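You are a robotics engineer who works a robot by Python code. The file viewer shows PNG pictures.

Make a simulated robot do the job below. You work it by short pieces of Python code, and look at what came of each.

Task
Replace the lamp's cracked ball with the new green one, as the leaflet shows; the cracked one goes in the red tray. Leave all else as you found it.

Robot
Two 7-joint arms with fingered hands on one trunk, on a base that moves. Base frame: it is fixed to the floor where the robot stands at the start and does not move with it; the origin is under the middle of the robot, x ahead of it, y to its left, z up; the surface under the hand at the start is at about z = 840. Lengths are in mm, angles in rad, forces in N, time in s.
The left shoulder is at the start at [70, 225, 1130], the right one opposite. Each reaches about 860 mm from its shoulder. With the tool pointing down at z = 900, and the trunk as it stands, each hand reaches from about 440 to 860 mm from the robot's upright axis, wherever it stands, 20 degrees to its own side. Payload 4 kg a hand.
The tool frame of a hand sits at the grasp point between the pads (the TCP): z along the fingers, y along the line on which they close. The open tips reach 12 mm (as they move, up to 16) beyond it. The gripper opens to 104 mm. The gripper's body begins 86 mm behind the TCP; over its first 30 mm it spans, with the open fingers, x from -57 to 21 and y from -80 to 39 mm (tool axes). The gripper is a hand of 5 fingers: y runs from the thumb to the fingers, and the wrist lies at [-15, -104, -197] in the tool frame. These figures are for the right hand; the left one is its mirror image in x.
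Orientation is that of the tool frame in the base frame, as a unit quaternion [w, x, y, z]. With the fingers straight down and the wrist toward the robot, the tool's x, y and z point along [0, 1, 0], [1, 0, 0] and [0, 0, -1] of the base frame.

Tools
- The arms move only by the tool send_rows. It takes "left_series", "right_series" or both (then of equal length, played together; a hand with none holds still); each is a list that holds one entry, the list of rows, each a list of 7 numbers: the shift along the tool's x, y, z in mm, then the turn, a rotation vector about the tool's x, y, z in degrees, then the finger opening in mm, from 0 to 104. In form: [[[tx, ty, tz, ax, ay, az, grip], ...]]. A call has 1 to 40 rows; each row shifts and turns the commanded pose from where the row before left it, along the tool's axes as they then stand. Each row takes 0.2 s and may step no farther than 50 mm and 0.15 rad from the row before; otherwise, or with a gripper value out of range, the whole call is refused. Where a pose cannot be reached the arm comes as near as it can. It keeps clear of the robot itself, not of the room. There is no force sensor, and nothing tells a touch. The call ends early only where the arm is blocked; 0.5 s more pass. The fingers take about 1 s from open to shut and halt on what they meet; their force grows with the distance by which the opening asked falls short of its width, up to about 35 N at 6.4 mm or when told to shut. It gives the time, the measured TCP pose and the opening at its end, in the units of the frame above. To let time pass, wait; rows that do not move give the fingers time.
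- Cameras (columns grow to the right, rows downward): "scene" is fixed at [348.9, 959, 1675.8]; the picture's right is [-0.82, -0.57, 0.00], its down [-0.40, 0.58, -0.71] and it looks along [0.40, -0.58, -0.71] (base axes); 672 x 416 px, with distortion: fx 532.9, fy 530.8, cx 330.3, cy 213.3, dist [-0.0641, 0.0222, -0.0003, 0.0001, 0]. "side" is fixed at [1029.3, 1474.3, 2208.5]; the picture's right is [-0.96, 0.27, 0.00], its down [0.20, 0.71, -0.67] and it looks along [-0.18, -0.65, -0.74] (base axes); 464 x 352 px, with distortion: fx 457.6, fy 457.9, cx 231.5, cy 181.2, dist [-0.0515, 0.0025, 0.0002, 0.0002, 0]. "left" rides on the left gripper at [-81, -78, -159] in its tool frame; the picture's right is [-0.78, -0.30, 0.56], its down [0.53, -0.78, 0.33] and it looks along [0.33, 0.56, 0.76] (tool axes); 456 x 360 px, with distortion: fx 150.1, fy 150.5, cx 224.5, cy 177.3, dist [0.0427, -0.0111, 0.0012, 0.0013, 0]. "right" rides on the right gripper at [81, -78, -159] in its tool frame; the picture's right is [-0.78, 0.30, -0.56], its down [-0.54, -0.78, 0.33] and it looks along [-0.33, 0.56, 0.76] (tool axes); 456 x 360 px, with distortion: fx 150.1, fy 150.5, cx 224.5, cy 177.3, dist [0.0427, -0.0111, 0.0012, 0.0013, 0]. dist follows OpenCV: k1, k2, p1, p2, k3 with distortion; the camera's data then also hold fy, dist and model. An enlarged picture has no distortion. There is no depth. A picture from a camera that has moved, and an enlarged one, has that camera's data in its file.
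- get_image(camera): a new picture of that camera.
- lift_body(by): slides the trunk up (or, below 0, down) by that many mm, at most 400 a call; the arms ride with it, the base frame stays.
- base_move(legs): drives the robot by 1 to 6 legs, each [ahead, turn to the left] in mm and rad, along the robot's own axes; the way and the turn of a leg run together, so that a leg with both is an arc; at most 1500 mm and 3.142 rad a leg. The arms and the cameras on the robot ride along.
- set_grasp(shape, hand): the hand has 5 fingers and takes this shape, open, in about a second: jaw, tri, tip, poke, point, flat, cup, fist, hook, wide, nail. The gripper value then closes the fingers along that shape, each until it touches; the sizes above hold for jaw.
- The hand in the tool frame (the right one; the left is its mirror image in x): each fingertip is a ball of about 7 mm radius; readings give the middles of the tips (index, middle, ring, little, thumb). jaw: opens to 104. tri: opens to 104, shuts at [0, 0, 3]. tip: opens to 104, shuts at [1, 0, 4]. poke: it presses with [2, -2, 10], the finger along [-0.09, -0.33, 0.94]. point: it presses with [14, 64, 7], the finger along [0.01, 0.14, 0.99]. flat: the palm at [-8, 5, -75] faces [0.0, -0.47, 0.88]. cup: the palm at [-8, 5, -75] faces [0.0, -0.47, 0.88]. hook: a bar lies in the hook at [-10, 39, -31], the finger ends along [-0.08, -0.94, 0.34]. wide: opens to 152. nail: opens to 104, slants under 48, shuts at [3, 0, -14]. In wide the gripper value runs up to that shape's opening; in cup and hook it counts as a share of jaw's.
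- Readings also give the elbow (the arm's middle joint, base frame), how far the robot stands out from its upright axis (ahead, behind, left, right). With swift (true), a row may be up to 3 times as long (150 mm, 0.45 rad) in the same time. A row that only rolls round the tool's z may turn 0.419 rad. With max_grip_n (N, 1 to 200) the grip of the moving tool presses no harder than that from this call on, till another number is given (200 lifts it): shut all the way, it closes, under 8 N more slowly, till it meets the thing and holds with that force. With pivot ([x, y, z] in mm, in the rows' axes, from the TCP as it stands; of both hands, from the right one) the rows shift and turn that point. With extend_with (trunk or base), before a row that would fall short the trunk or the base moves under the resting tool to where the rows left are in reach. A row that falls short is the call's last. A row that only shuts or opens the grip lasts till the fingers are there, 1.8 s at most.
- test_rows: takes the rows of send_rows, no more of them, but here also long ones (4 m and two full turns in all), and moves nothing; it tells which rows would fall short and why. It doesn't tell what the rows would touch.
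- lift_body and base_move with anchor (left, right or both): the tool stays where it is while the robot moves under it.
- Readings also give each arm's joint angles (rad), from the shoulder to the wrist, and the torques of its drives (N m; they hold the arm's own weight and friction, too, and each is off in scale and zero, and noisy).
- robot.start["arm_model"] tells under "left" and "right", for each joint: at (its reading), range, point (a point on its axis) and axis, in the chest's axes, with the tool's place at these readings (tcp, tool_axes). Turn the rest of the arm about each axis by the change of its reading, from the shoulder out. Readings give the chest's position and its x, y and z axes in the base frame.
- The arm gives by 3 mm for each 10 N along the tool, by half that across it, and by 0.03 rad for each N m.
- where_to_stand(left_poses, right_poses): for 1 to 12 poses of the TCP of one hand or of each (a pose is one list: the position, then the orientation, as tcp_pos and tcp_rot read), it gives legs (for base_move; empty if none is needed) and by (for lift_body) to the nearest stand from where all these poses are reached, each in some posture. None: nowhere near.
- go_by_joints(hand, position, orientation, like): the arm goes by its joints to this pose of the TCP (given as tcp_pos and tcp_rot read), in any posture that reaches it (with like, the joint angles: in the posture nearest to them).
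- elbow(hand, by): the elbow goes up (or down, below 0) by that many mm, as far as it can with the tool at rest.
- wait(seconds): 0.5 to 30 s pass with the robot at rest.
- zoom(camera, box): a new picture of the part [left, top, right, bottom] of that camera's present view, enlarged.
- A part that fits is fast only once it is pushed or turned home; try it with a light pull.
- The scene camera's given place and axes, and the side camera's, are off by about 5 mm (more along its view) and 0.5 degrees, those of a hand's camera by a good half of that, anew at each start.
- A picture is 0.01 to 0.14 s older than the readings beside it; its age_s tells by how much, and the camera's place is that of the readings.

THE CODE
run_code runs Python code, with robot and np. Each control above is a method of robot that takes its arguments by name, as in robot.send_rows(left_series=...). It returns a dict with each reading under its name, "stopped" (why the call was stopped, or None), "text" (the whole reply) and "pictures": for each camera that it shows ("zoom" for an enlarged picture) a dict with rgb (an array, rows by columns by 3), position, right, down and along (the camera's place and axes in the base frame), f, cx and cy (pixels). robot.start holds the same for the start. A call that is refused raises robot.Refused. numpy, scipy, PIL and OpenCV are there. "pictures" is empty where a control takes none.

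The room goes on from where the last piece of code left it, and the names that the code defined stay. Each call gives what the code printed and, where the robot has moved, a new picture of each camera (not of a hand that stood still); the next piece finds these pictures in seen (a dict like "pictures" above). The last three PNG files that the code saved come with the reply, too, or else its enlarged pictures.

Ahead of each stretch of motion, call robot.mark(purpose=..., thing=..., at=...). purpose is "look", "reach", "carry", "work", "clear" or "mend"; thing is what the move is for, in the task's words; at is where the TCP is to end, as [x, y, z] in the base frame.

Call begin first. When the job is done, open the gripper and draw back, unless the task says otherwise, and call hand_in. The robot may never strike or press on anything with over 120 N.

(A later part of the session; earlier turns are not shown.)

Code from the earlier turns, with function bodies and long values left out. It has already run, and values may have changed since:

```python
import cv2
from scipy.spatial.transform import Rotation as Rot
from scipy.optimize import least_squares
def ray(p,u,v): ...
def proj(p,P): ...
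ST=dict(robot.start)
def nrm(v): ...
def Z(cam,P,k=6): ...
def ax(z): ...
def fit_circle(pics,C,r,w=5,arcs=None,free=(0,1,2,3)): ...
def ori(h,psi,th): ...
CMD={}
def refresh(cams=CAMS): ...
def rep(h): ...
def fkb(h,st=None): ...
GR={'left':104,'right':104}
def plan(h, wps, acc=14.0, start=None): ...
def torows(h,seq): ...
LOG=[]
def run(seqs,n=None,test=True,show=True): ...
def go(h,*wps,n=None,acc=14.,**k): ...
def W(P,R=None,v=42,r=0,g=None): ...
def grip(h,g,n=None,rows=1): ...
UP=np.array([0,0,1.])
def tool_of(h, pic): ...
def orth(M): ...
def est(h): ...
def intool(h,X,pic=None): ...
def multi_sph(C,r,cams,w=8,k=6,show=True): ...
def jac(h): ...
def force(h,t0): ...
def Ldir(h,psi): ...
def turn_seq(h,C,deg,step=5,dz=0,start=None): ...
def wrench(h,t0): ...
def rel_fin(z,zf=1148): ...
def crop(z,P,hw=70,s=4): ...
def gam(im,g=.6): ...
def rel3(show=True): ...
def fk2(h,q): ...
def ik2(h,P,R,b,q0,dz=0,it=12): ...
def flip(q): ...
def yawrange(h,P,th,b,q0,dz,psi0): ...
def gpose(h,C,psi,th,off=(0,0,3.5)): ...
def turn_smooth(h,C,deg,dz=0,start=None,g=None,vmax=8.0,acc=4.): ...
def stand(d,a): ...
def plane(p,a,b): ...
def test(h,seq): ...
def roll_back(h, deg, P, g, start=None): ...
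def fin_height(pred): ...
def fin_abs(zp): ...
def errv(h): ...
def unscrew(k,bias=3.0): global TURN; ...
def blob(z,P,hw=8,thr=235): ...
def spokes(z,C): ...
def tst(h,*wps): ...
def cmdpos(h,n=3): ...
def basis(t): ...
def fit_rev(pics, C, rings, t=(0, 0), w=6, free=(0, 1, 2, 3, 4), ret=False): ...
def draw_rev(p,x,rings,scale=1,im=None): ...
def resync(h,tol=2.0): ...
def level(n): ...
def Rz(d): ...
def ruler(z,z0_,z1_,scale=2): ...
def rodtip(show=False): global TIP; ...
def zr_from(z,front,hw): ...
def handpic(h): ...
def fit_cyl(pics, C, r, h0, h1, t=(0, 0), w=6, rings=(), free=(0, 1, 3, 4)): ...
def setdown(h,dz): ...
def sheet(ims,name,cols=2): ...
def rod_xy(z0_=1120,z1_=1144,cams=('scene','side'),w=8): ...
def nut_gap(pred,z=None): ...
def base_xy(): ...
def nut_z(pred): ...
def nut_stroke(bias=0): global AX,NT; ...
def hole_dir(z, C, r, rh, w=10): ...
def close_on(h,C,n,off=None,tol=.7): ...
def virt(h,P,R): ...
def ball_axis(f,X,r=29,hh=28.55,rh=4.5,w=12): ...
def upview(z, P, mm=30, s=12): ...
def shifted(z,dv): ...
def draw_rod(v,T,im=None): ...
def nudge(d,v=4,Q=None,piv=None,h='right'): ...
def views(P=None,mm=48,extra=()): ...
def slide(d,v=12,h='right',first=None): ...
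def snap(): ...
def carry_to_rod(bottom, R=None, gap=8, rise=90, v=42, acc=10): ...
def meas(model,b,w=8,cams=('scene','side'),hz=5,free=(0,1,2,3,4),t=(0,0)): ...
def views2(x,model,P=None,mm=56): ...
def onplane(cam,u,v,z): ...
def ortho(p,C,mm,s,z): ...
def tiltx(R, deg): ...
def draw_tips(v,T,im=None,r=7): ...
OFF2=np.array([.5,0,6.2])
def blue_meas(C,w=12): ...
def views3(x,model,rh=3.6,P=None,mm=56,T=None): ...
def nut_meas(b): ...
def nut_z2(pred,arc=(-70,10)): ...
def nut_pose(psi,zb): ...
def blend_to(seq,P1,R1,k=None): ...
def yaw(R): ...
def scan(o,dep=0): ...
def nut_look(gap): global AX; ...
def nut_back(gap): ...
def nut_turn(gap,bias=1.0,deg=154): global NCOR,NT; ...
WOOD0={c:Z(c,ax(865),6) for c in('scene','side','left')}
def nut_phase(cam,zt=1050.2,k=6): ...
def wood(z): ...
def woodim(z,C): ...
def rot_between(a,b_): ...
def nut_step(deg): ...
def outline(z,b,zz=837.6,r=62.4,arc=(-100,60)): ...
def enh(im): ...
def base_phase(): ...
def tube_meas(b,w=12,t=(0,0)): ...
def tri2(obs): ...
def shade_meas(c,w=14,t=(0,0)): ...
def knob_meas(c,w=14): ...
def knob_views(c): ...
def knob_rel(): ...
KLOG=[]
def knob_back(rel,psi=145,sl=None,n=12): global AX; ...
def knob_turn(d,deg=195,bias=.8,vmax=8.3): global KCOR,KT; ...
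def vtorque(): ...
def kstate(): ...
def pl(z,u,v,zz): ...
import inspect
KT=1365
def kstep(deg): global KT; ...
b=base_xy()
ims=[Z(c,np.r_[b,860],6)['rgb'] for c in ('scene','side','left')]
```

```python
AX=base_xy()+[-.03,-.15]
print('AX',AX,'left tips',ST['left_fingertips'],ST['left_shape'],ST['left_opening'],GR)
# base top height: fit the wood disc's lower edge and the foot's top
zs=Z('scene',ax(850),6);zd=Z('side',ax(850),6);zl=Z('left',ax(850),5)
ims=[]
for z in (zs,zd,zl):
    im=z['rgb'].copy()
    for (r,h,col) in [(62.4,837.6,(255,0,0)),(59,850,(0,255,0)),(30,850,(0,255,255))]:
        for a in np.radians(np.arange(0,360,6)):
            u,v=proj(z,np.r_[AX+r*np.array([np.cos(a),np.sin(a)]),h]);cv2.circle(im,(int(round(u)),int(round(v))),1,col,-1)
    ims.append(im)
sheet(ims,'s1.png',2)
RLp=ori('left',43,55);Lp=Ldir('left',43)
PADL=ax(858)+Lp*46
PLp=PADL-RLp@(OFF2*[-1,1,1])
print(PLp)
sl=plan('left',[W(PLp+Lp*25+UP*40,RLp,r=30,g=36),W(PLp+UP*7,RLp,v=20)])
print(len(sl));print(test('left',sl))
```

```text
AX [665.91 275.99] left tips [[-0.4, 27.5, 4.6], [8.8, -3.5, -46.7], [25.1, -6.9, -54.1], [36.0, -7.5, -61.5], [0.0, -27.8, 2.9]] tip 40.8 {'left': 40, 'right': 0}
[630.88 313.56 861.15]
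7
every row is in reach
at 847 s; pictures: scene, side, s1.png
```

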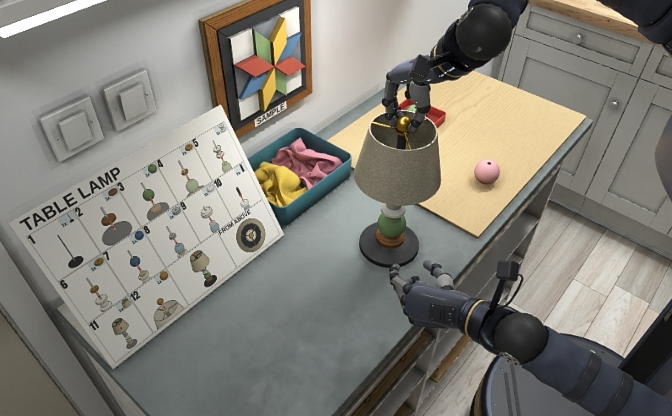

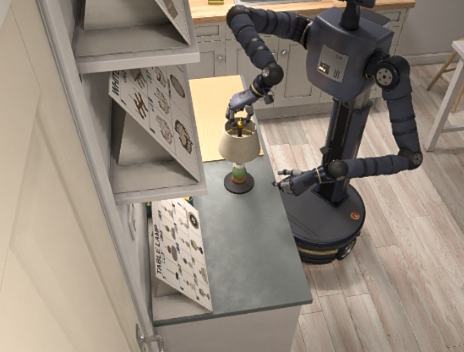

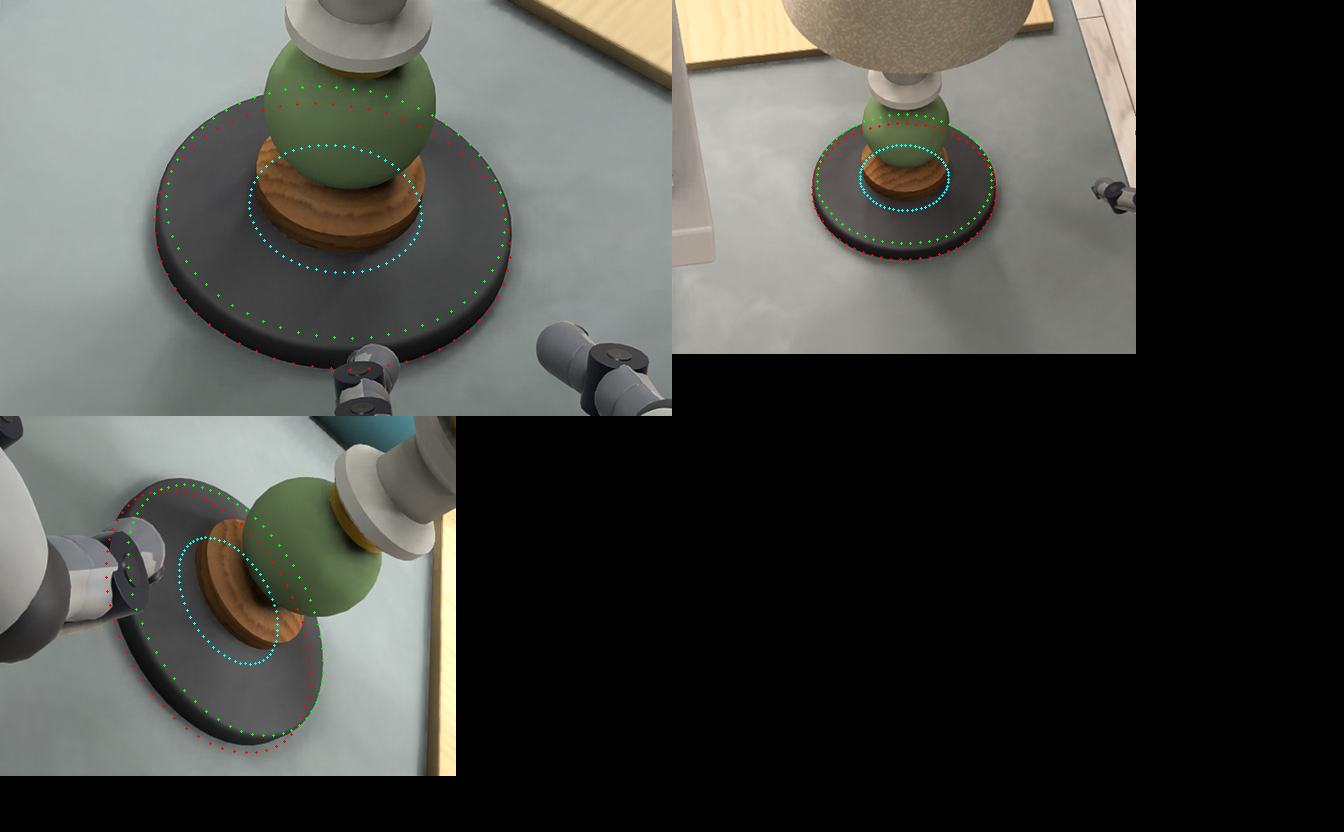

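```python
PADL=ax(859)+Lp*43
PLp=PADL-RLp@(OFF2*[-1,1,1])
resync('left')
sl=plan('left',[W(PLp+Lp*22+UP*40,RLp,v=30,r=30,g=36),W(PLp+UP*6,RLp,v=16)],acc=10)
print(len(sl),test('left',sl))
robot.mark(purpose='reach',thing="lamp's foot, to hold it while the knob is tightened",at=[float(v) for v in PLp])
rel,d=knob_back(11.6,psi=145,sl=sl,n=18)
print('left err',errv('left'),'est-goal',est('left')-PLp,ST['left_fingertips'])
TL0=np.array(ST['left_joint torques']);EL0=errv('left').copy();TR0=np.array(ST['right_joint torques']);print(TL0,TR0)
ims=[Z(c,ax(860),6)['rgb'] for c in ('scene','side','left')]+[Z('scene',ax(1100),3)['rgb']]
sheet(ims,'s1.png',2)
```

```text
9 every row is in reach
turn 1720 rel 11.69 59 shade [0.24 0.7 ] spokes 13.0 base [666.05 275.98] centring [ 1.24  0.53 -0.73]
left err [ 1.74  0.73 -1.42] est-goal [1.38 1.16 4.35] [[-0.4, 25.2, 4.1], [8.8, -3.5, -46.7], [25.1, -6.9, -54.1], [36.0, -7.5, -61.5], [0.1, -25.9, 3.1]]
[ 8.75 -0.75  1.47  6.73  0.    0.71 -0.01] [22.23 -1.58  7.4  -0.61  0.61 -0.05 -0.13]
at 849 s; pictures: scene, right, left, side, s1.png
```

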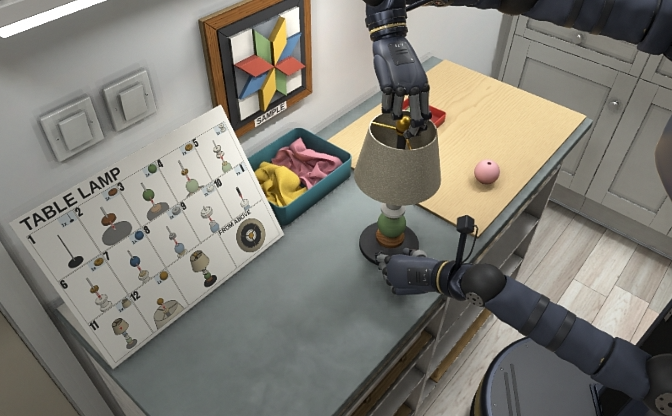

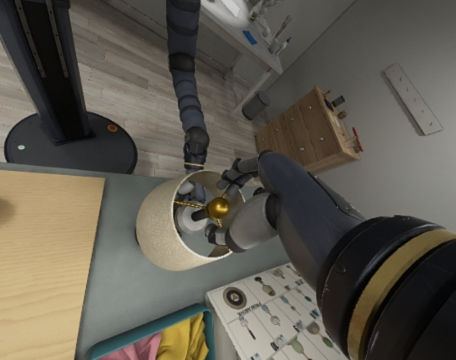

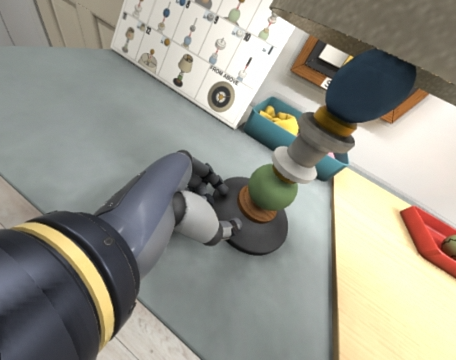

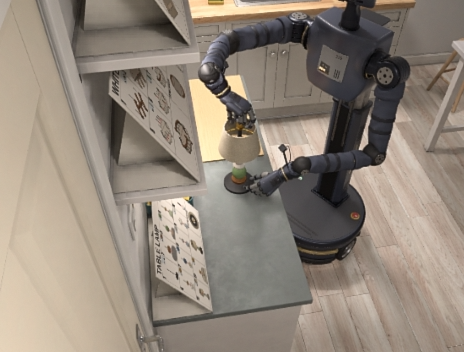

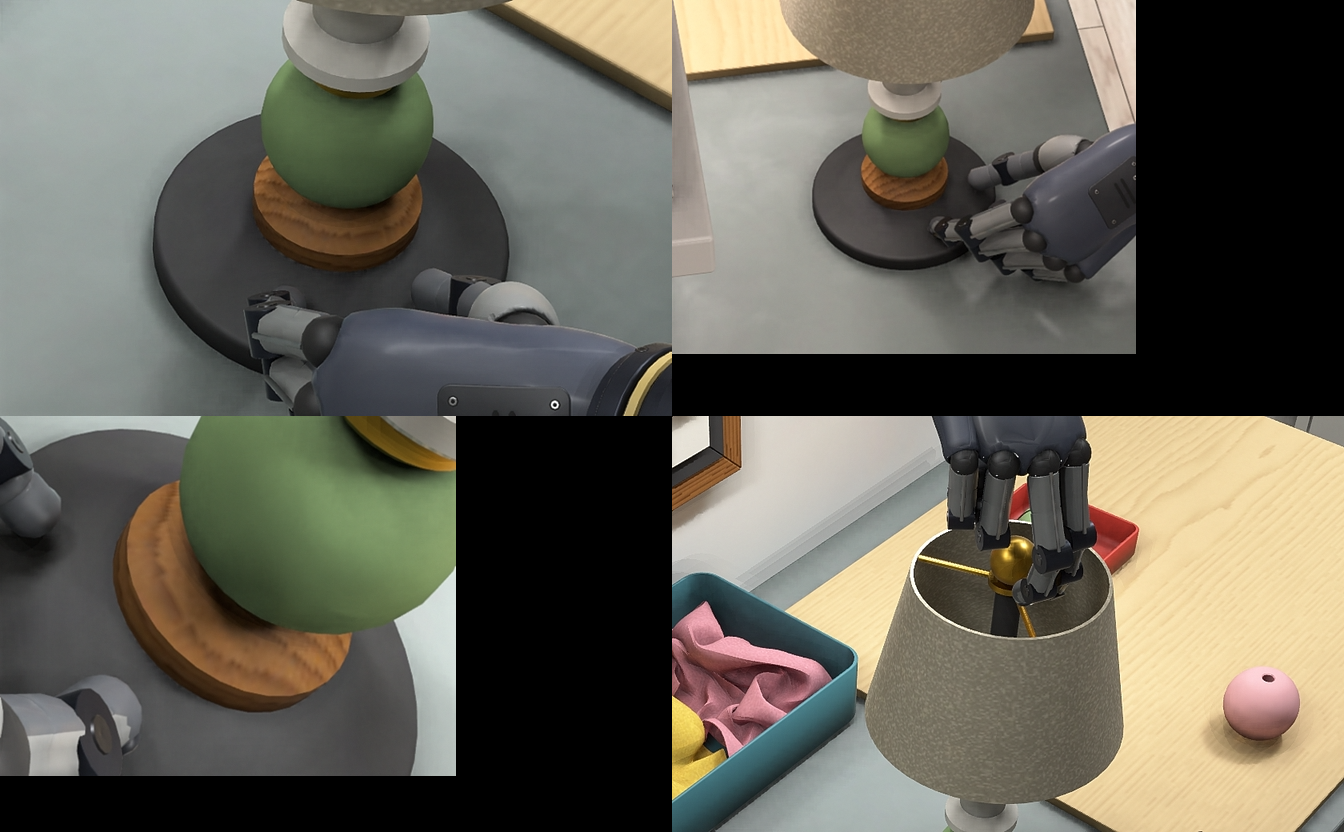

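```python
robot.mark(purpose='work',thing="lamp's foot, held down",at=[float(v) for v in PLp])
P,R=CMD['left']
go('left',W(P-UP*9,R,v=4),show=False)
refresh()
print('err',errv('left')-EL0,'force',force('left',TL0),ST['left_fingertips'],est('left')-PLp)
print(base_xy())
ims=[Z(c,ax(860),6)['rgb'] for c in ('scene','side','left')]
sheet(ims,'s1.png',2)
```

```text
err [-1.82  0.93  6.16] force (array([ 2.33, -0.29, -8.39]), array([ 0.22,  0.31, -0.35, -0.04,  0.13,  0.12, -0.04])) [[-0.5, 25.3, 3.9], [8.8, -3.5, -46.7], [25.1, -6.9, -54.1], [36.0, -7.5, -61.5], [-2.0, -26.3, 2.7]] [0.04 1.89 1.37]
[666.04 276.01]
at 850 s; pictures: scene, side, s1.png
```

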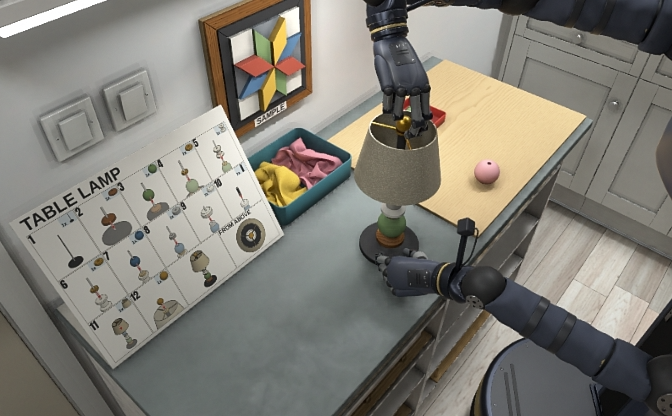

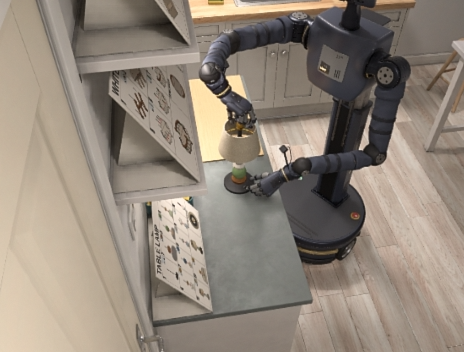

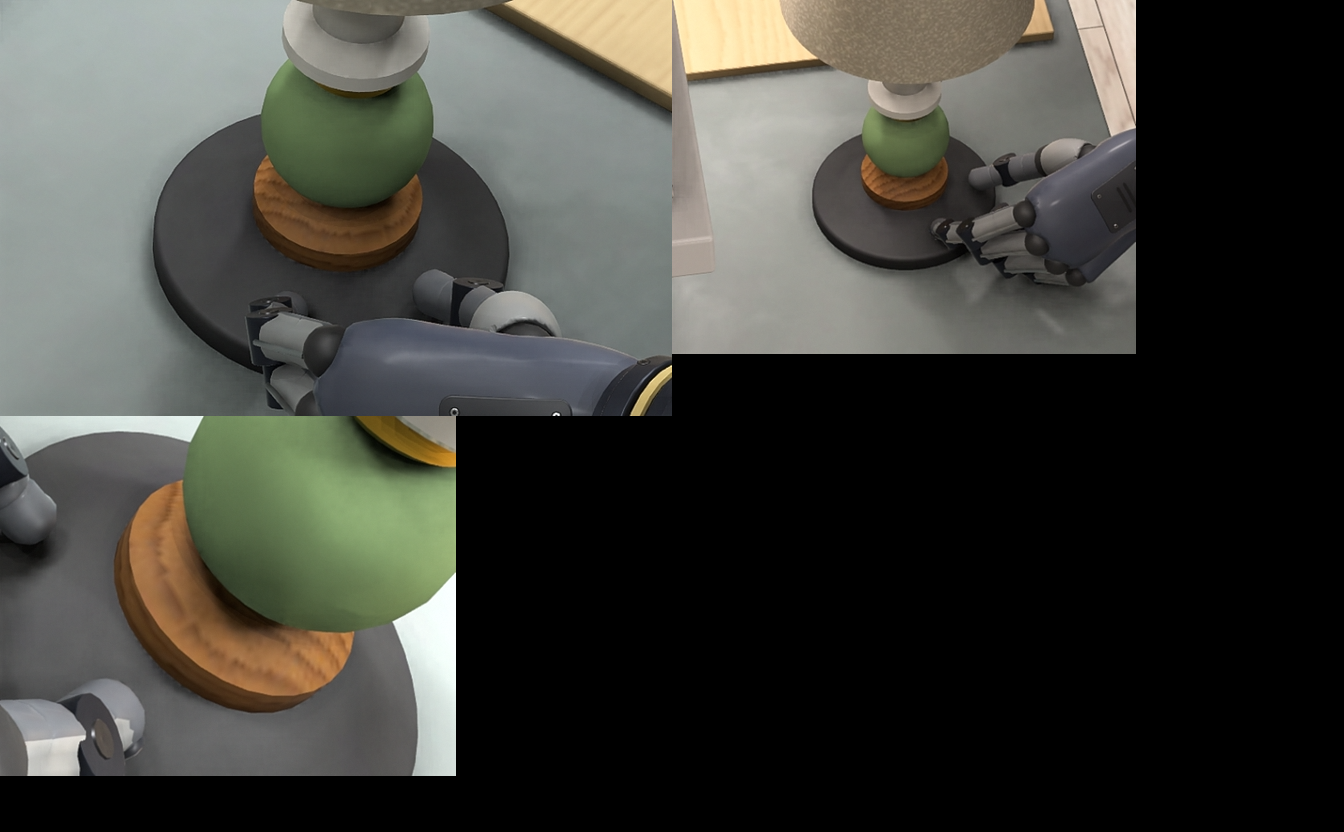

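```python
refresh()
r_,dxy,sp,nn,z=knob_rel()
u=np.array([np.cos(np.radians(145)),np.sin(np.radians(145)),0])
d=ax(1135.65+r_[2]+5.2)+np.r_[dxy,0]*.5+u*1.0-est('right');print(d)
P,R=CMD['right'];P=P+d
robot.mark(purpose='work',thing='knob of the lamp, tightened',at=[float(v) for v in P])
s=[(P,R,44),(P,R,0)]
t=turn_smooth('right',P,-45,dz=-.1,g=0,start=(P,R))
t=[(p-UP*.8*min(1,(j+1)/3),r,g) for j,(p,r,g) in enumerate(t)]
Pl,Rl=CMD['left']
run({'right':s+t,'left':[(Pl-UP*3,Rl,36)]},show=False,n=24);KT+=45;refresh()
kstate();print('left force',force('left',TL0)[0])
print('lamp yaw',rot_between(woodim(WOOD0['side'],[640.6,304.3]),woodim(Z('side',ax(870),6),base_xy())))
knob_views(ax(1147));
```

```text
[ 2.33  1.57 -0.61]
KT 1765 yaw 101.2 err 1.25 rel 12.46 shade [0.38 0.83] spokes 9.5 tcp [-2.61  1.02  5.51] tq [-0.24, 0.36, 0.01] tips [[9.4, 13.1, 2.5], [-5.4, 16.3, 5.2], [-7.6, -18.1, 2.4]] left [0.1  0.76 9.16] base [666.24 276.04] [np.float64(3.9), np.float64(3.8)]
left force [  5.16   0.15 -14.73]
lamp yaw (np.float64(0.8813209138762559), np.float64(-7.0))
at 853 s; pictures: scene, right, side, s1.png
```

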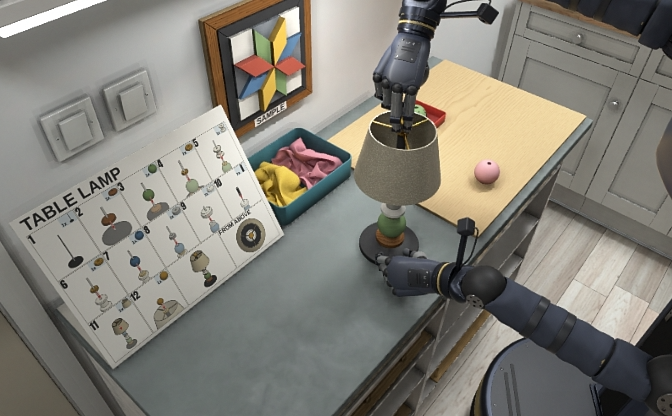

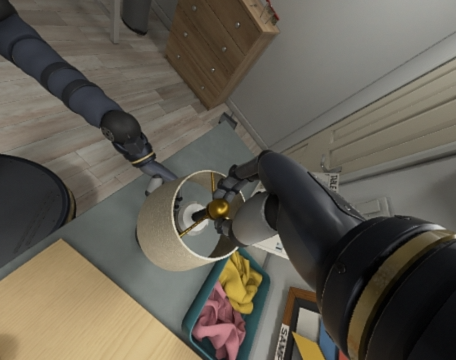

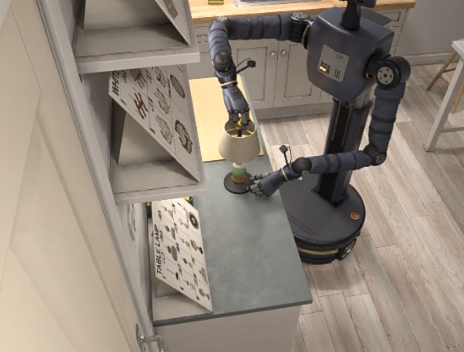

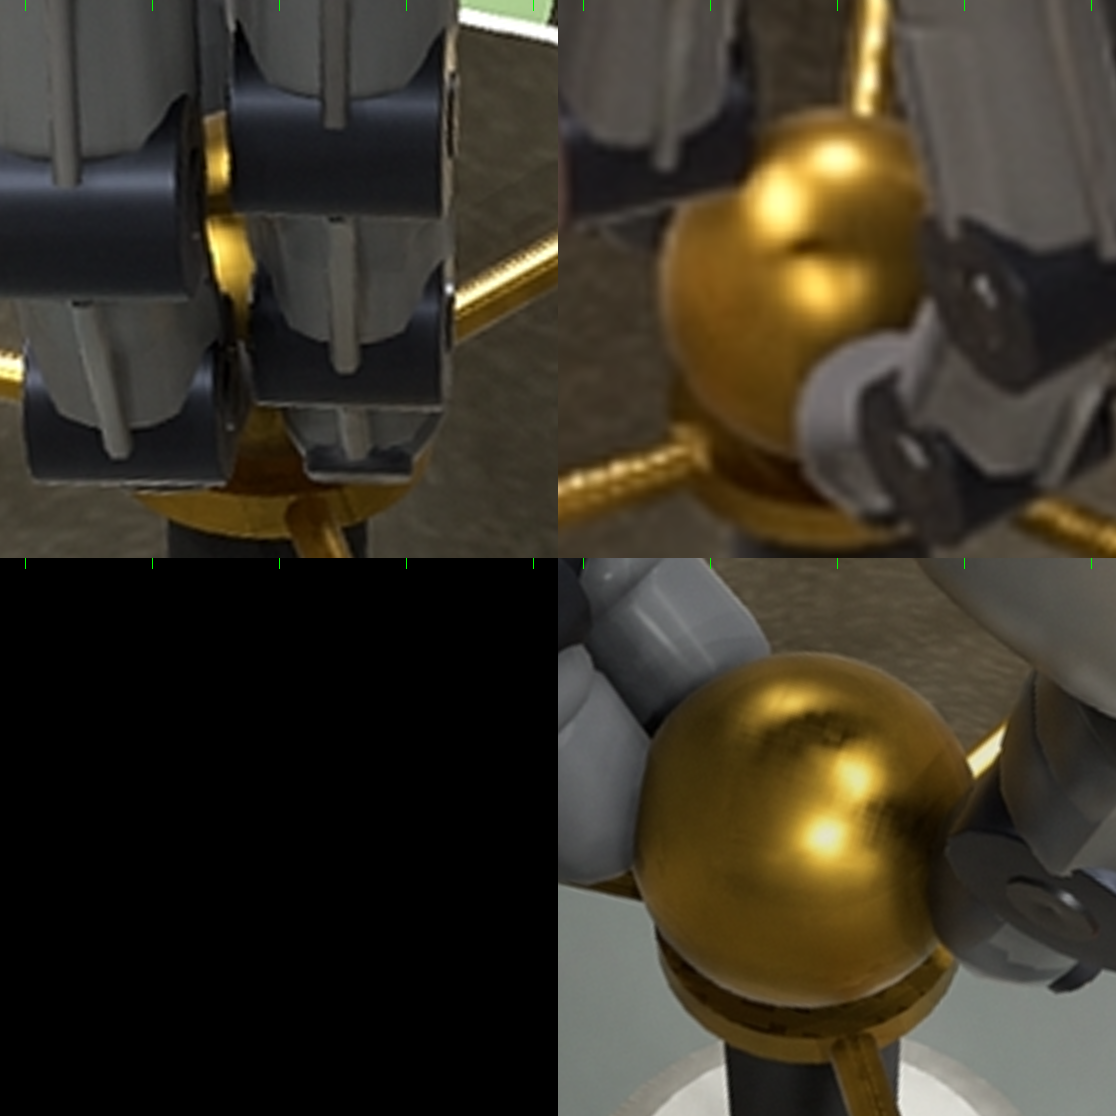

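```python
kstep(15);print('left force',force('left',TL0)[0],'errv',errv('right'))
knob_views(ax(1147));
```

```text
KT 1780 yaw 86.1 err 1.10 rel 11.79 shade [-1.49  0.62] spokes 6.5 tcp [ 2.56 -0.22  6.9 ] tq [0.88, 0.62, 0.28] tips [[9.1, 16.7, 3.9], [-9.1, 10.6, 3.3], [1.5, -17.5, 2.8]] left [-1.04  1.87  7.7 ] base [665.5 274.9] [np.float64(2.8), np.float64(2.9)]
lamp yaw (np.float64(0.8252850998932938), np.float64(-9.0))
left force [  4.43  -1.24 -12.04] errv [ 1.58 -2.15  4.61]
at 854 s; pictures: scene, right, left, side, s1.png
```

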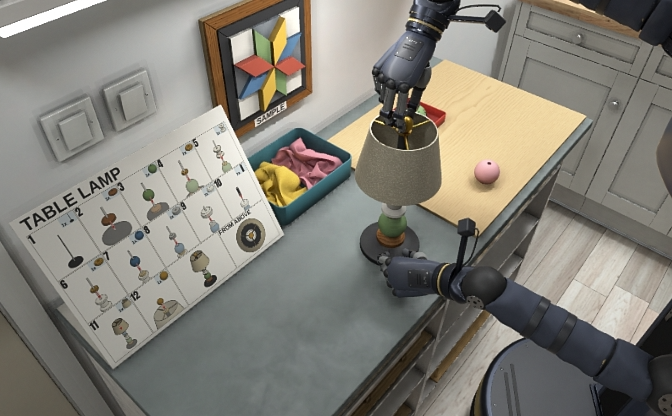

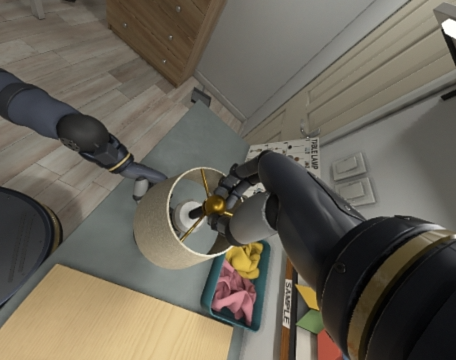

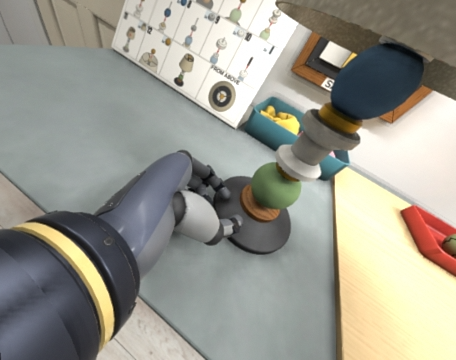

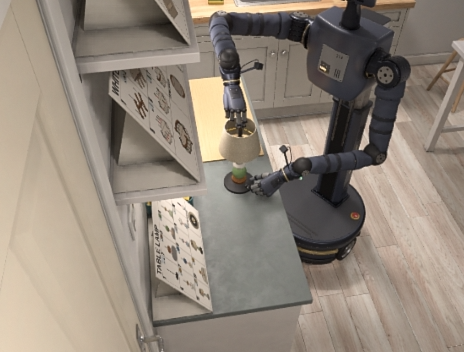

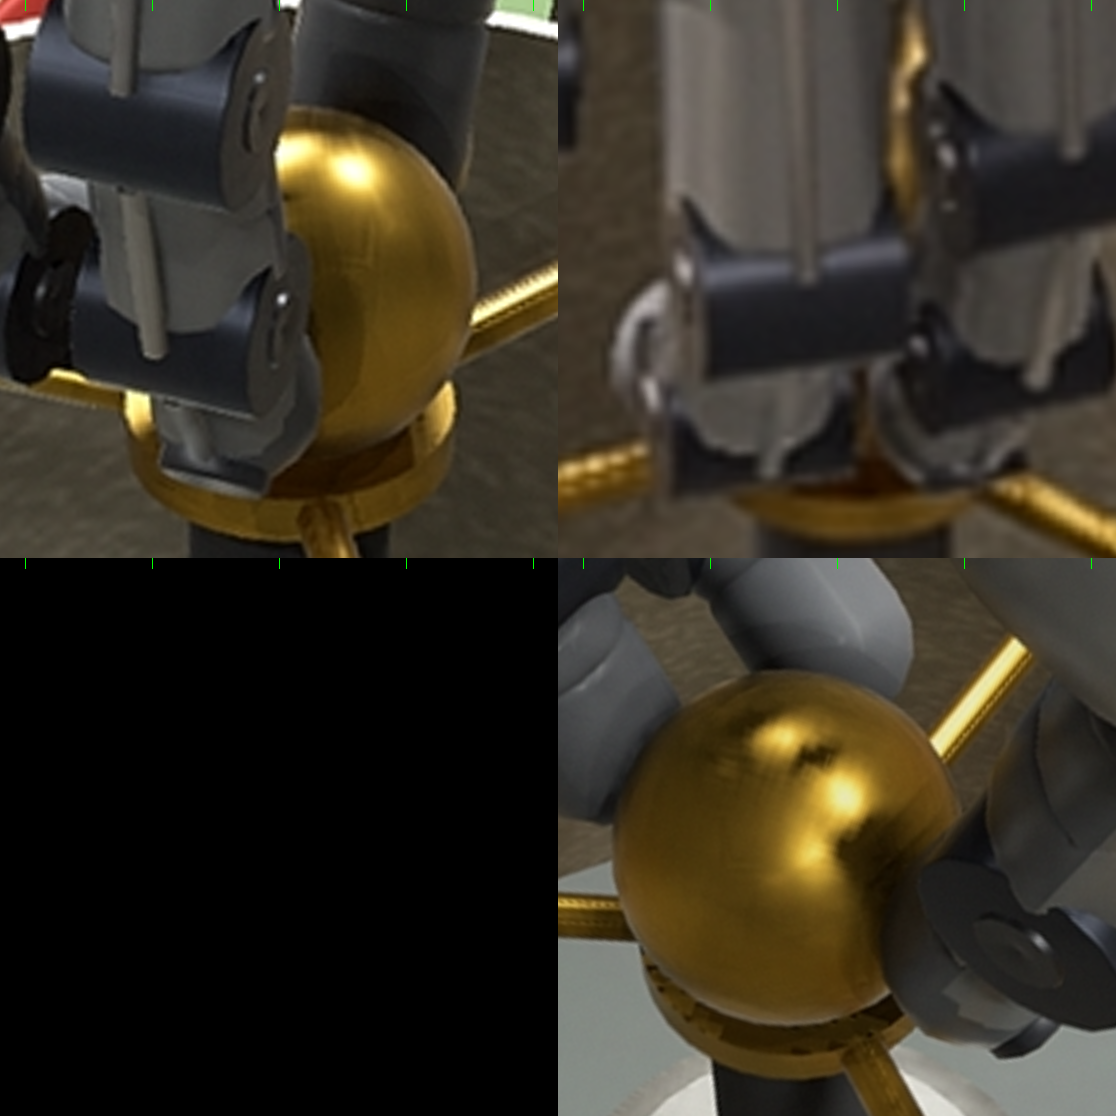

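```python
zs=robot.get_image(camera='scene')['pictures']['scene']
zz=Z('scene',np.array([800,250,860]),3)
def bp(z,u,v,h):
    o,d=ray(z,u,v);return o+d*(h-o[2])/d[2]
HOME=np.array([637.8,310.5])
b=base_xy();dv=HOME-b;print(b,dv,np.linalg.norm(dv))
Lq=np.r_[nrm(dv),0];psi=np.degrees(np.arctan2(-Lq[0],Lq[1]));print(psi,Ldir('right',psi))
TM=np.array([-7.0,29.7,6.2]);TT=np.array([-.2,-30.7,5.6]);TI=np.array([9.8,29,7.2])
def pushR(x):
    return Rot.from_euler('z',x[0],degrees=True).as_matrix()@Rot.from_rotvec(Lq*np.radians(x[1])).as_matrix()@ori('right',psi,45)
s_=least_squares(lambda x:[(pushR(x)@(TM-TT))[2],(pushR(x)@(TM-TT))@Lq],[0,0]);RP=pushR(s_.x);print(s_.x)
half=np.linalg.norm(TM-TT)/2;back=np.sqrt(70.4**2-half**2)
def PP(c,gap=0,z=847.8): return np.r_[c,z]-Lq*(back+gap)-RP@((TM+TT)/2)
P0=PP(b,10);print('start',P0,'end',PP(HOME))
pts={'idx':TI,'mid':TM,'thumb':TT,'kn ring':[-28,48,-50],'kn little':[-45,42,-60],'c1':[-58,39,-86],'c2':[-58,-80,-86],'c3':[-58,-80,-116],'wrist':[-15,-104,-197],'cam':[81,-78,-159],'top':[24,60,-100]}
im=zz['rgb'].copy()
for k,p in pts.items():
    w=P0+RP@np.array(p,float);print(k,w,'r',round(np.linalg.norm(w[:2]-b),1))
    u,v=proj(zz,np.r_[w[:2],838]);cv2.circle(im,(int(u),int(v)),3,(255,0,0),-1)
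P,R=CMD['right']
R1=ori('right',70,12);R2=ori('right',psi+5,36)
path=[W(P+UP*38,R,v=22,r=18,g=44),W(np.r_[b,1195]-Lq*125,R1,r=70),W(np.r_[b,960]-Lq*150,R2,r=70),W(P0+UP*22-Lq*12,RP,r=20,v=30),W(P0+UP*5,RP,v=14)]
sr=[(P,R,44)]+plan('right',path)
print(len(sr),test('right',sr))
# clearance of hand points against the shade (cone r80 at z1032 to r57 at 1140)
mn=1e9
for p,r,g in sr[4:]:
    for k,q in pts.items():
        w=p+r@np.array(q,float);rad=np.linalg.norm(w[:2]-b);zc=np.clip(w[2],1032,1140);dd=np.hypot(max(0,rad-(80-(zc-1032)*23/108)),w[2]-zc)
        if dd<mn:mn=dd;who=(k,p.round(),dd)
print(who)
Pl,Rl=CMD['left']
sl=[(Pl,Rl,36)]+plan('left',[W(Pl+UP*32+Lp*8,Rl,v=20,r=20),W(np.array([515,455,975.]),ori('left',35,45),v=34,g=60)])
print(len(sl),test('left',sl))
sheet([im],'s1.png',1)
```

```text
[665.5  274.89] [-27.7   35.61] 45.1140917495874
37.88672604158714 [ 0.61 -0.79 -0.  ]
[ 4.14 -4.95]
start [711.67 215.62 854.54] end [677.82 259.12 854.54]
idx [724.97 243.79 858.87] r 67.1
mid [734.63 235.55 847.8 ] r 79.5
thumb [686.66 198.22 847.8 ] r 79.5
kn ring [783.12 205.76 874.18] r 136.4
kn little [791.78 187.86 868.73] r 153.4
c1 [807.43 164.85 877.63] r 179.6
c2 [719.36  85.48 867.36] r 196.9
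c3 [732.2   68.5  888.49] r 216.9
wrist [726.8   27.46 973.77] r 254.9
cam [ 679.98  112.82 1016.88] r 162.7
top [786.43 210.65 947.07] r 136.9
17 every row is in reach
('idx', array([ 731.,  191., 1182.]), np.float64(45.432944008558835))
10 every row is in reach
at 854 s; pictures: scene, side, s1.png
```

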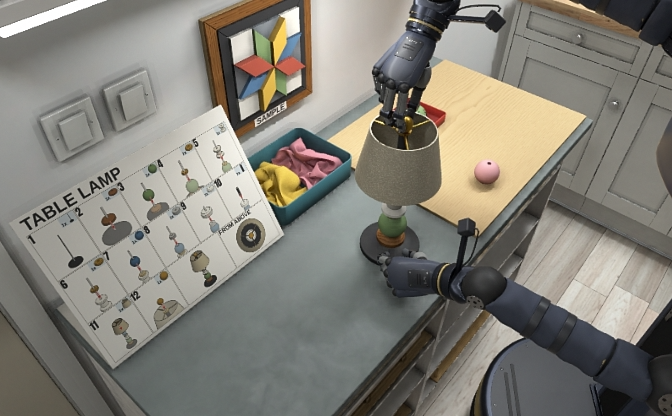

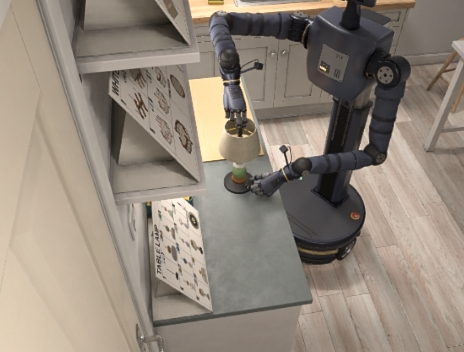

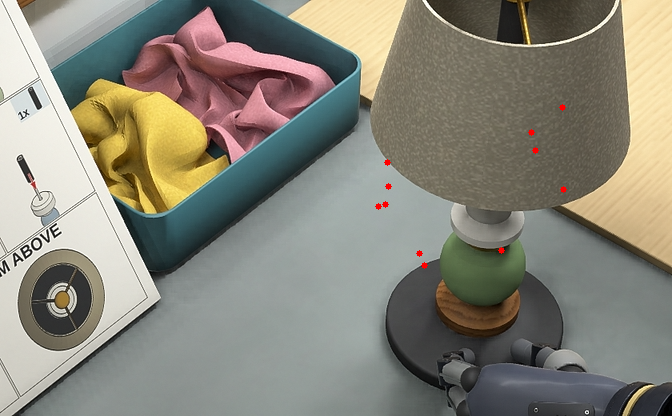

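```python
robot.mark(purpose='clear',thing='knob of the lamp',at=[float(v) for v in P+UP*38])
run({'right':sr[:1]},show=False,n=200)
robot.mark(purpose='reach',thing="lamp's foot, to slide the lamp back to its place",at=[float(v) for v in P0+UP*5])
run({'right':sr[1:],'left':sl[1:]},show=False)
refresh();AX=b.copy();b=base_xy();AX=b+[-.03,-.15]
print('base',b,'est',est('right'),'goal',P0+UP*5,'errv',errv('right'),ST['right_fingertips'],ST['right_joint angles'])
TR0=np.array(ST['right_joint torques']);ER0=errv('right').copy()
m=multi_sph(ax(1147.4),13.8,('scene','side'),w=6);print('knob',m[0])
print('lamp yaw',rot_between(woodim(WOOD0['side'],[640.6,304.3]),woodim(Z('side',ax(870),6),b)))
ims=[Z('side',ax(860),6)['rgb'],Z('right',est('right'),3)['rgb'],Z('left',ax(860),4)['rgb'],Z('scene',ax(1140),6)['rgb']]
sheet(ims,'s1.png',2)
```

```text
base [665.95 274.55] est [711.52 216.42 860.31] goal [711.67 215.62 859.54] errv [-0.08  0.94  1.14] [[8.0, 29.6, 3.6], [-9.6, 29.3, 4.0], [-25.3, -7.0, -56.4], [-36.4, -7.8, -61.9], [-0.3, -30.1, 2.9]] [0.88, 0.756, -1.351, 1.311, 2.211, -0.375, -0.272]
  scene 98 [ 661.38  284.18 1154.63] res [-0.03 -0.12  0.14]
  side 105 [ 668.35  281.99 1152.99] res [ 0.09  0.29 -0.36]
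knob [ 666.04  274.33 1146.83]
lamp yaw (np.float64(0.8276367267112833), np.float64(-8.0))
at 861 s; pictures: scene, right, left, side, s1.png
```

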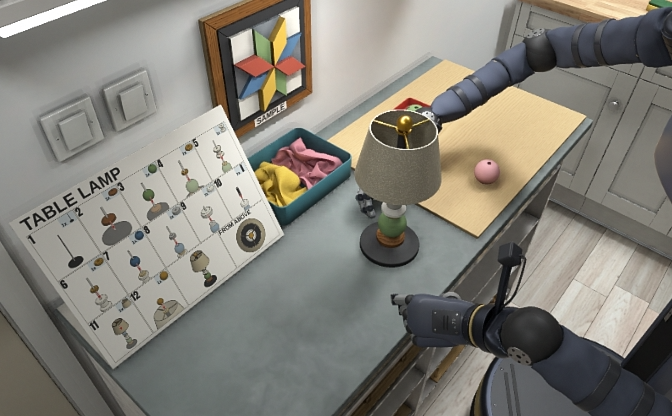

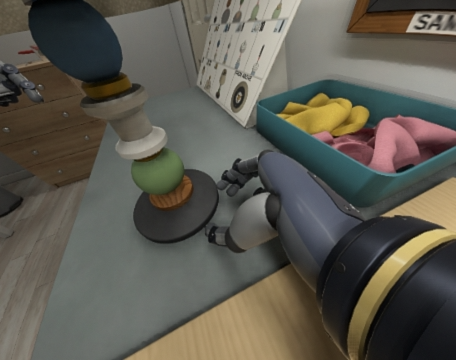

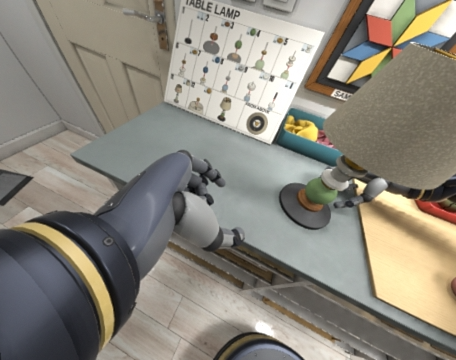

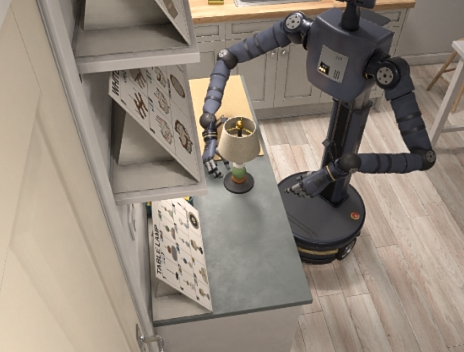

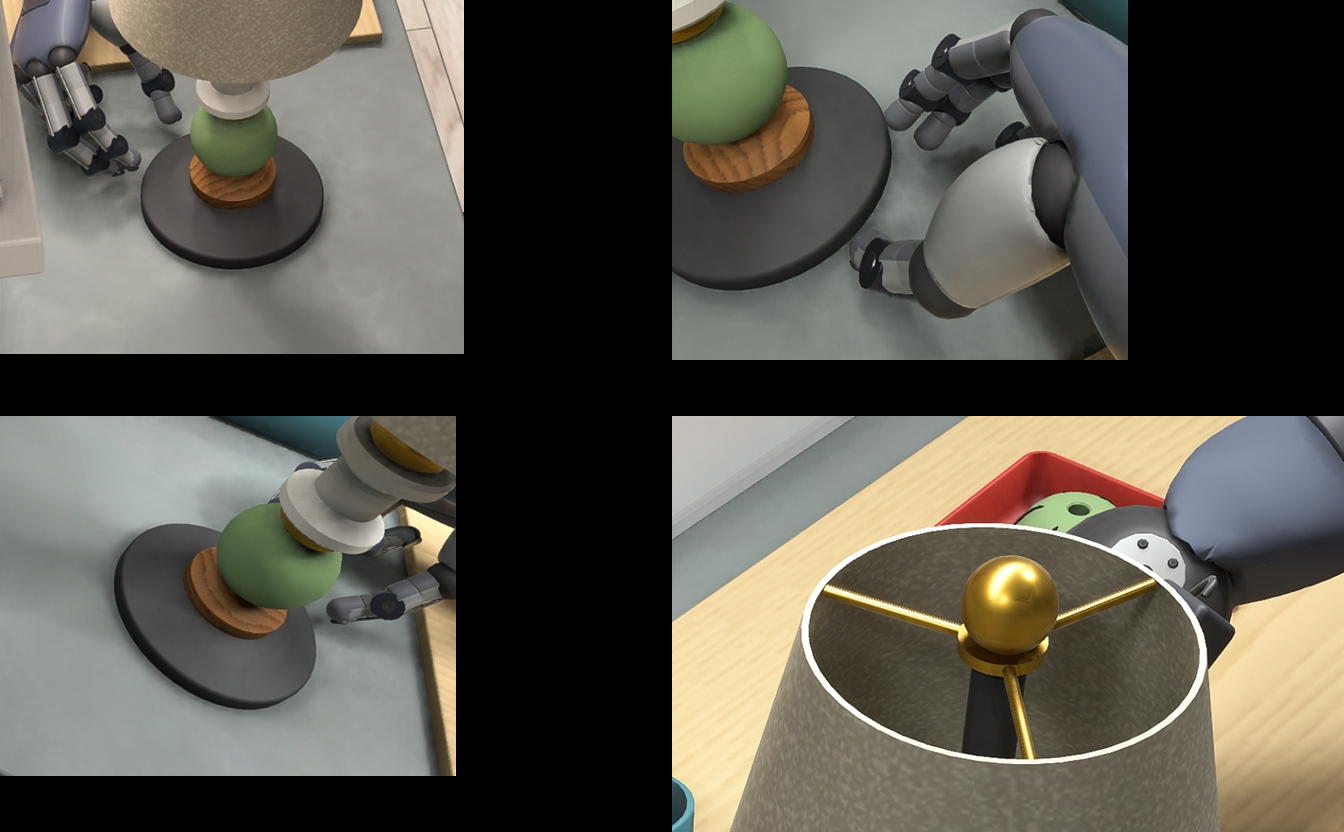

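```python
P,R=CMD['right']
A=P+np.array([.3,-.6,-5.5]);E=PP(HOME,-3.5);E[2]=A[2];E[:2]+=[.1,-.8]
robot.mark(purpose='work',thing='lamp, slid back to its first place',at=[float(v) for v in E])
s=plan('right',[W(A+Lq*3,R,v=6,r=3),W(E,R,v=7)],acc=4);print(len(s))
run({'right':s},show=False);refresh()
AX=HOME.copy()
x,e=fit_circle([Z('scene',ax(850),6),Z('side',ax(850),6)],np.r_[AX,837.6],62.4,w=22,arcs=(-100,20),free=(0,1));AX=x[:2];b=base_xy();AX=b+[-.03,-.15]
print('base',b,'off',b-HOME,e,'errv',errv('right')-ER0,'force',force('right',TR0)[0],ST['right_fingertips'])
print('lamp yaw',rot_between(woodim(WOOD0['side'],[640.6,304.3]),woodim(Z('side',ax(870),6),b)))
ims=[Z('side',ax(860),6)['rgb'],Z('right',est('right'),3)['rgb'],Z('left',ax(860),4)['rgb'],Z('scene',ax(860),6)['rgb']]
sheet(ims,'s1.png',2)
```

```text
10
base [647.81 296.29] off [ 10.01 -14.21] 0.11103111834363433 errv [ 6.84 -7.58  2.85] force [-7.36 15.52 -6.03] [[8.1, 24.9, 3.2], [-8.8, 31.8, 3.4], [-25.5, -6.7, -59.5], [-36.0, -8.1, -65.5], [-5.2, -31.4, 2.1]]
lamp yaw (np.float64(0.8332112659841606), np.float64(-8.0))
at 863 s; pictures: scene, right, side, s1.png
```

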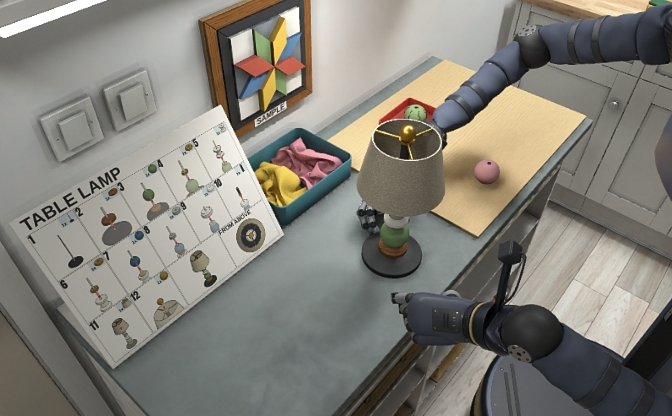

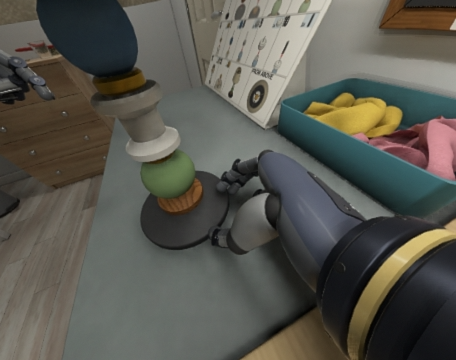

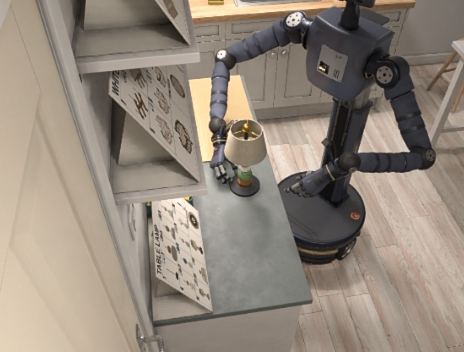

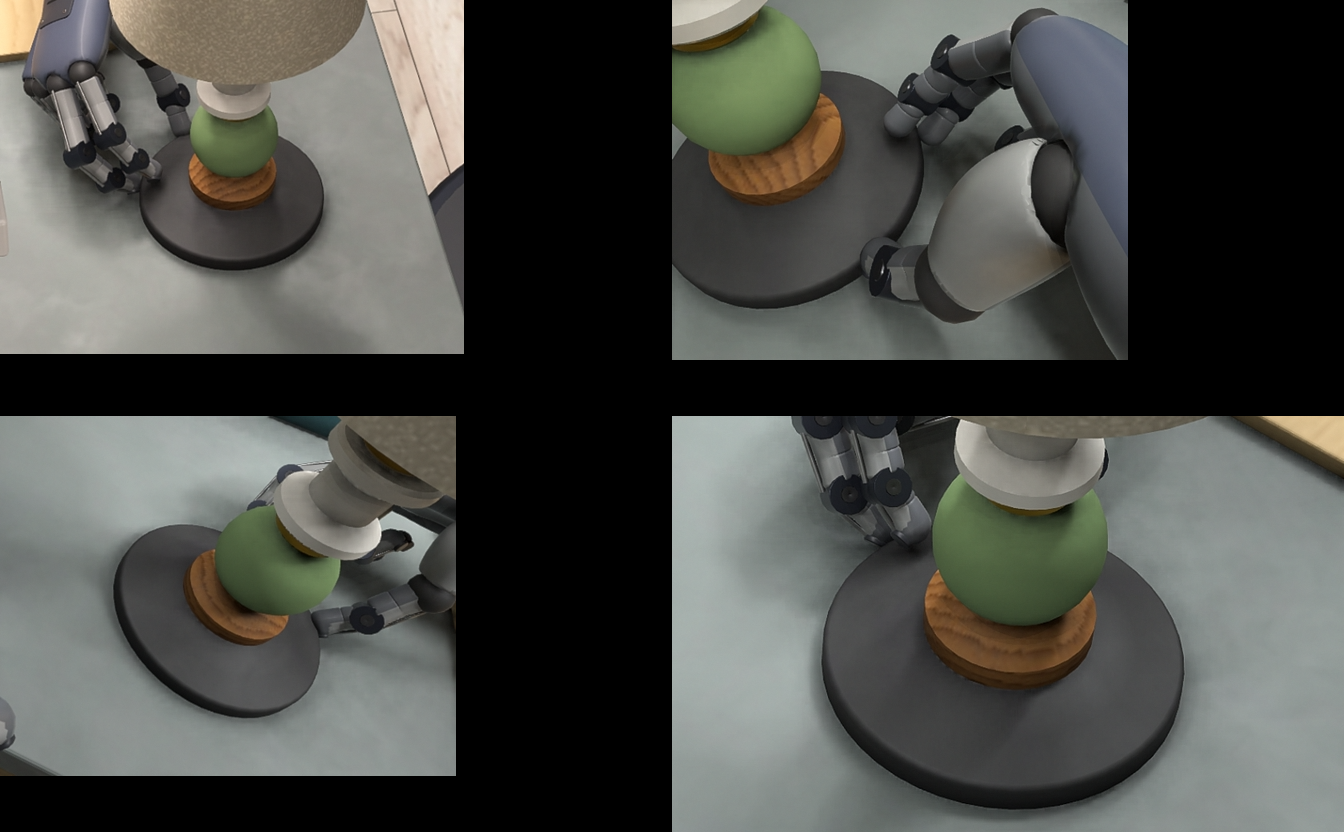

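```python
P,R=CMD['right']
E=P+np.r_[HOME-b,0]
robot.mark(purpose='work',thing='lamp, slid back to its first place',at=[float(v) for v in E])
go('right',W(E,R,v=7),acc=4,show=False);refresh()
AX=HOME.copy()
x,e=fit_circle([Z('scene',ax(850),6),Z('side',ax(850),6)],np.r_[AX,837.6],62.4,w=22,arcs=(-100,20),free=(0,1));AX=x[:2];b=base_xy();AX=b+[-.03,-.15]
print('base',b,'off',b-HOME,e,'errv',errv('right')-ER0,'force',force('right',TR0)[0],ST['right_fingertips'])
print('lamp yaw',rot_between(woodim(WOOD0['side'],[640.6,304.3]),woodim(Z('side',ax(870),6),b)))
print(robot.start.keys());print(robot.start.get('right_tcp_pos'),robot.start.get('left_tcp_pos'))
P,R=CMD['right']
sr=plan('right',[W(P-Lq*42+UP*6,R,v=22,r=20),W(P-Lq*100+UP*70,R,v=36,r=40,g=70),W(np.array([660,60,1040.]),ori('right',25,35),v=42)])
print(len(sr),test('right',sr))
mn=1e9
for p,r,g in sr:
    for k,q in pts.items():
        w=p+r@np.array(q,float);rad=np.linalg.norm(w[:2]-b);zc=np.clip(w[2],1032,1140);dd=np.hypot(max(0,rad-(80-(zc-1032)*23/108)),w[2]-zc)
        if dd<mn:mn=dd;who=(k,p.round(),dd)
print(who)
```

```text
base [636.58 310.95] off [-1.22  0.45] 0.07791457577999492 errv [ 6.83 -7.43  3.75] force [-5.82 17.5  -8.66] [[8.1, 24.9, 3.2], [-8.4, 31.0, 4.5], [-25.4, -5.3, -60.8], [-36.8, -7.5, -66.4], [-3.5, -30.7, 2.2]]
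lamp yaw (np.float64(0.8745125836072852), np.float64(-8.0))
dict_keys(['stopped', 'text', 'time', 'left_tcp_pos', 'left_tcp_rot', 'left_opening', 'left_shape', 'left_fingertips', 'left_joint angles', 'left_joint torques', 'left_elbow', 'right_tcp_pos', 'right_tcp_rot', 'right_opening', 'right_shape', 'right_fingertips', 'right_joint angles', 'right_joint torques', 'right_elbow', 'trunk travel left (down, up)', 'robot x, y, heading', 'stands out', 'chest position', 'chest axes', 'pictures', 'arm_model'])
[509.1, -20.0, 1100.4] [459.3, 435.6, 1104.6]
11 every row is in reach
('cam', array([671., 268., 855.]), np.float64(67.28342551362007))
at 865 s; pictures: scene, right, side, 3101_zoom.png, 3102_zoom.png, 3103_zoom.png
```

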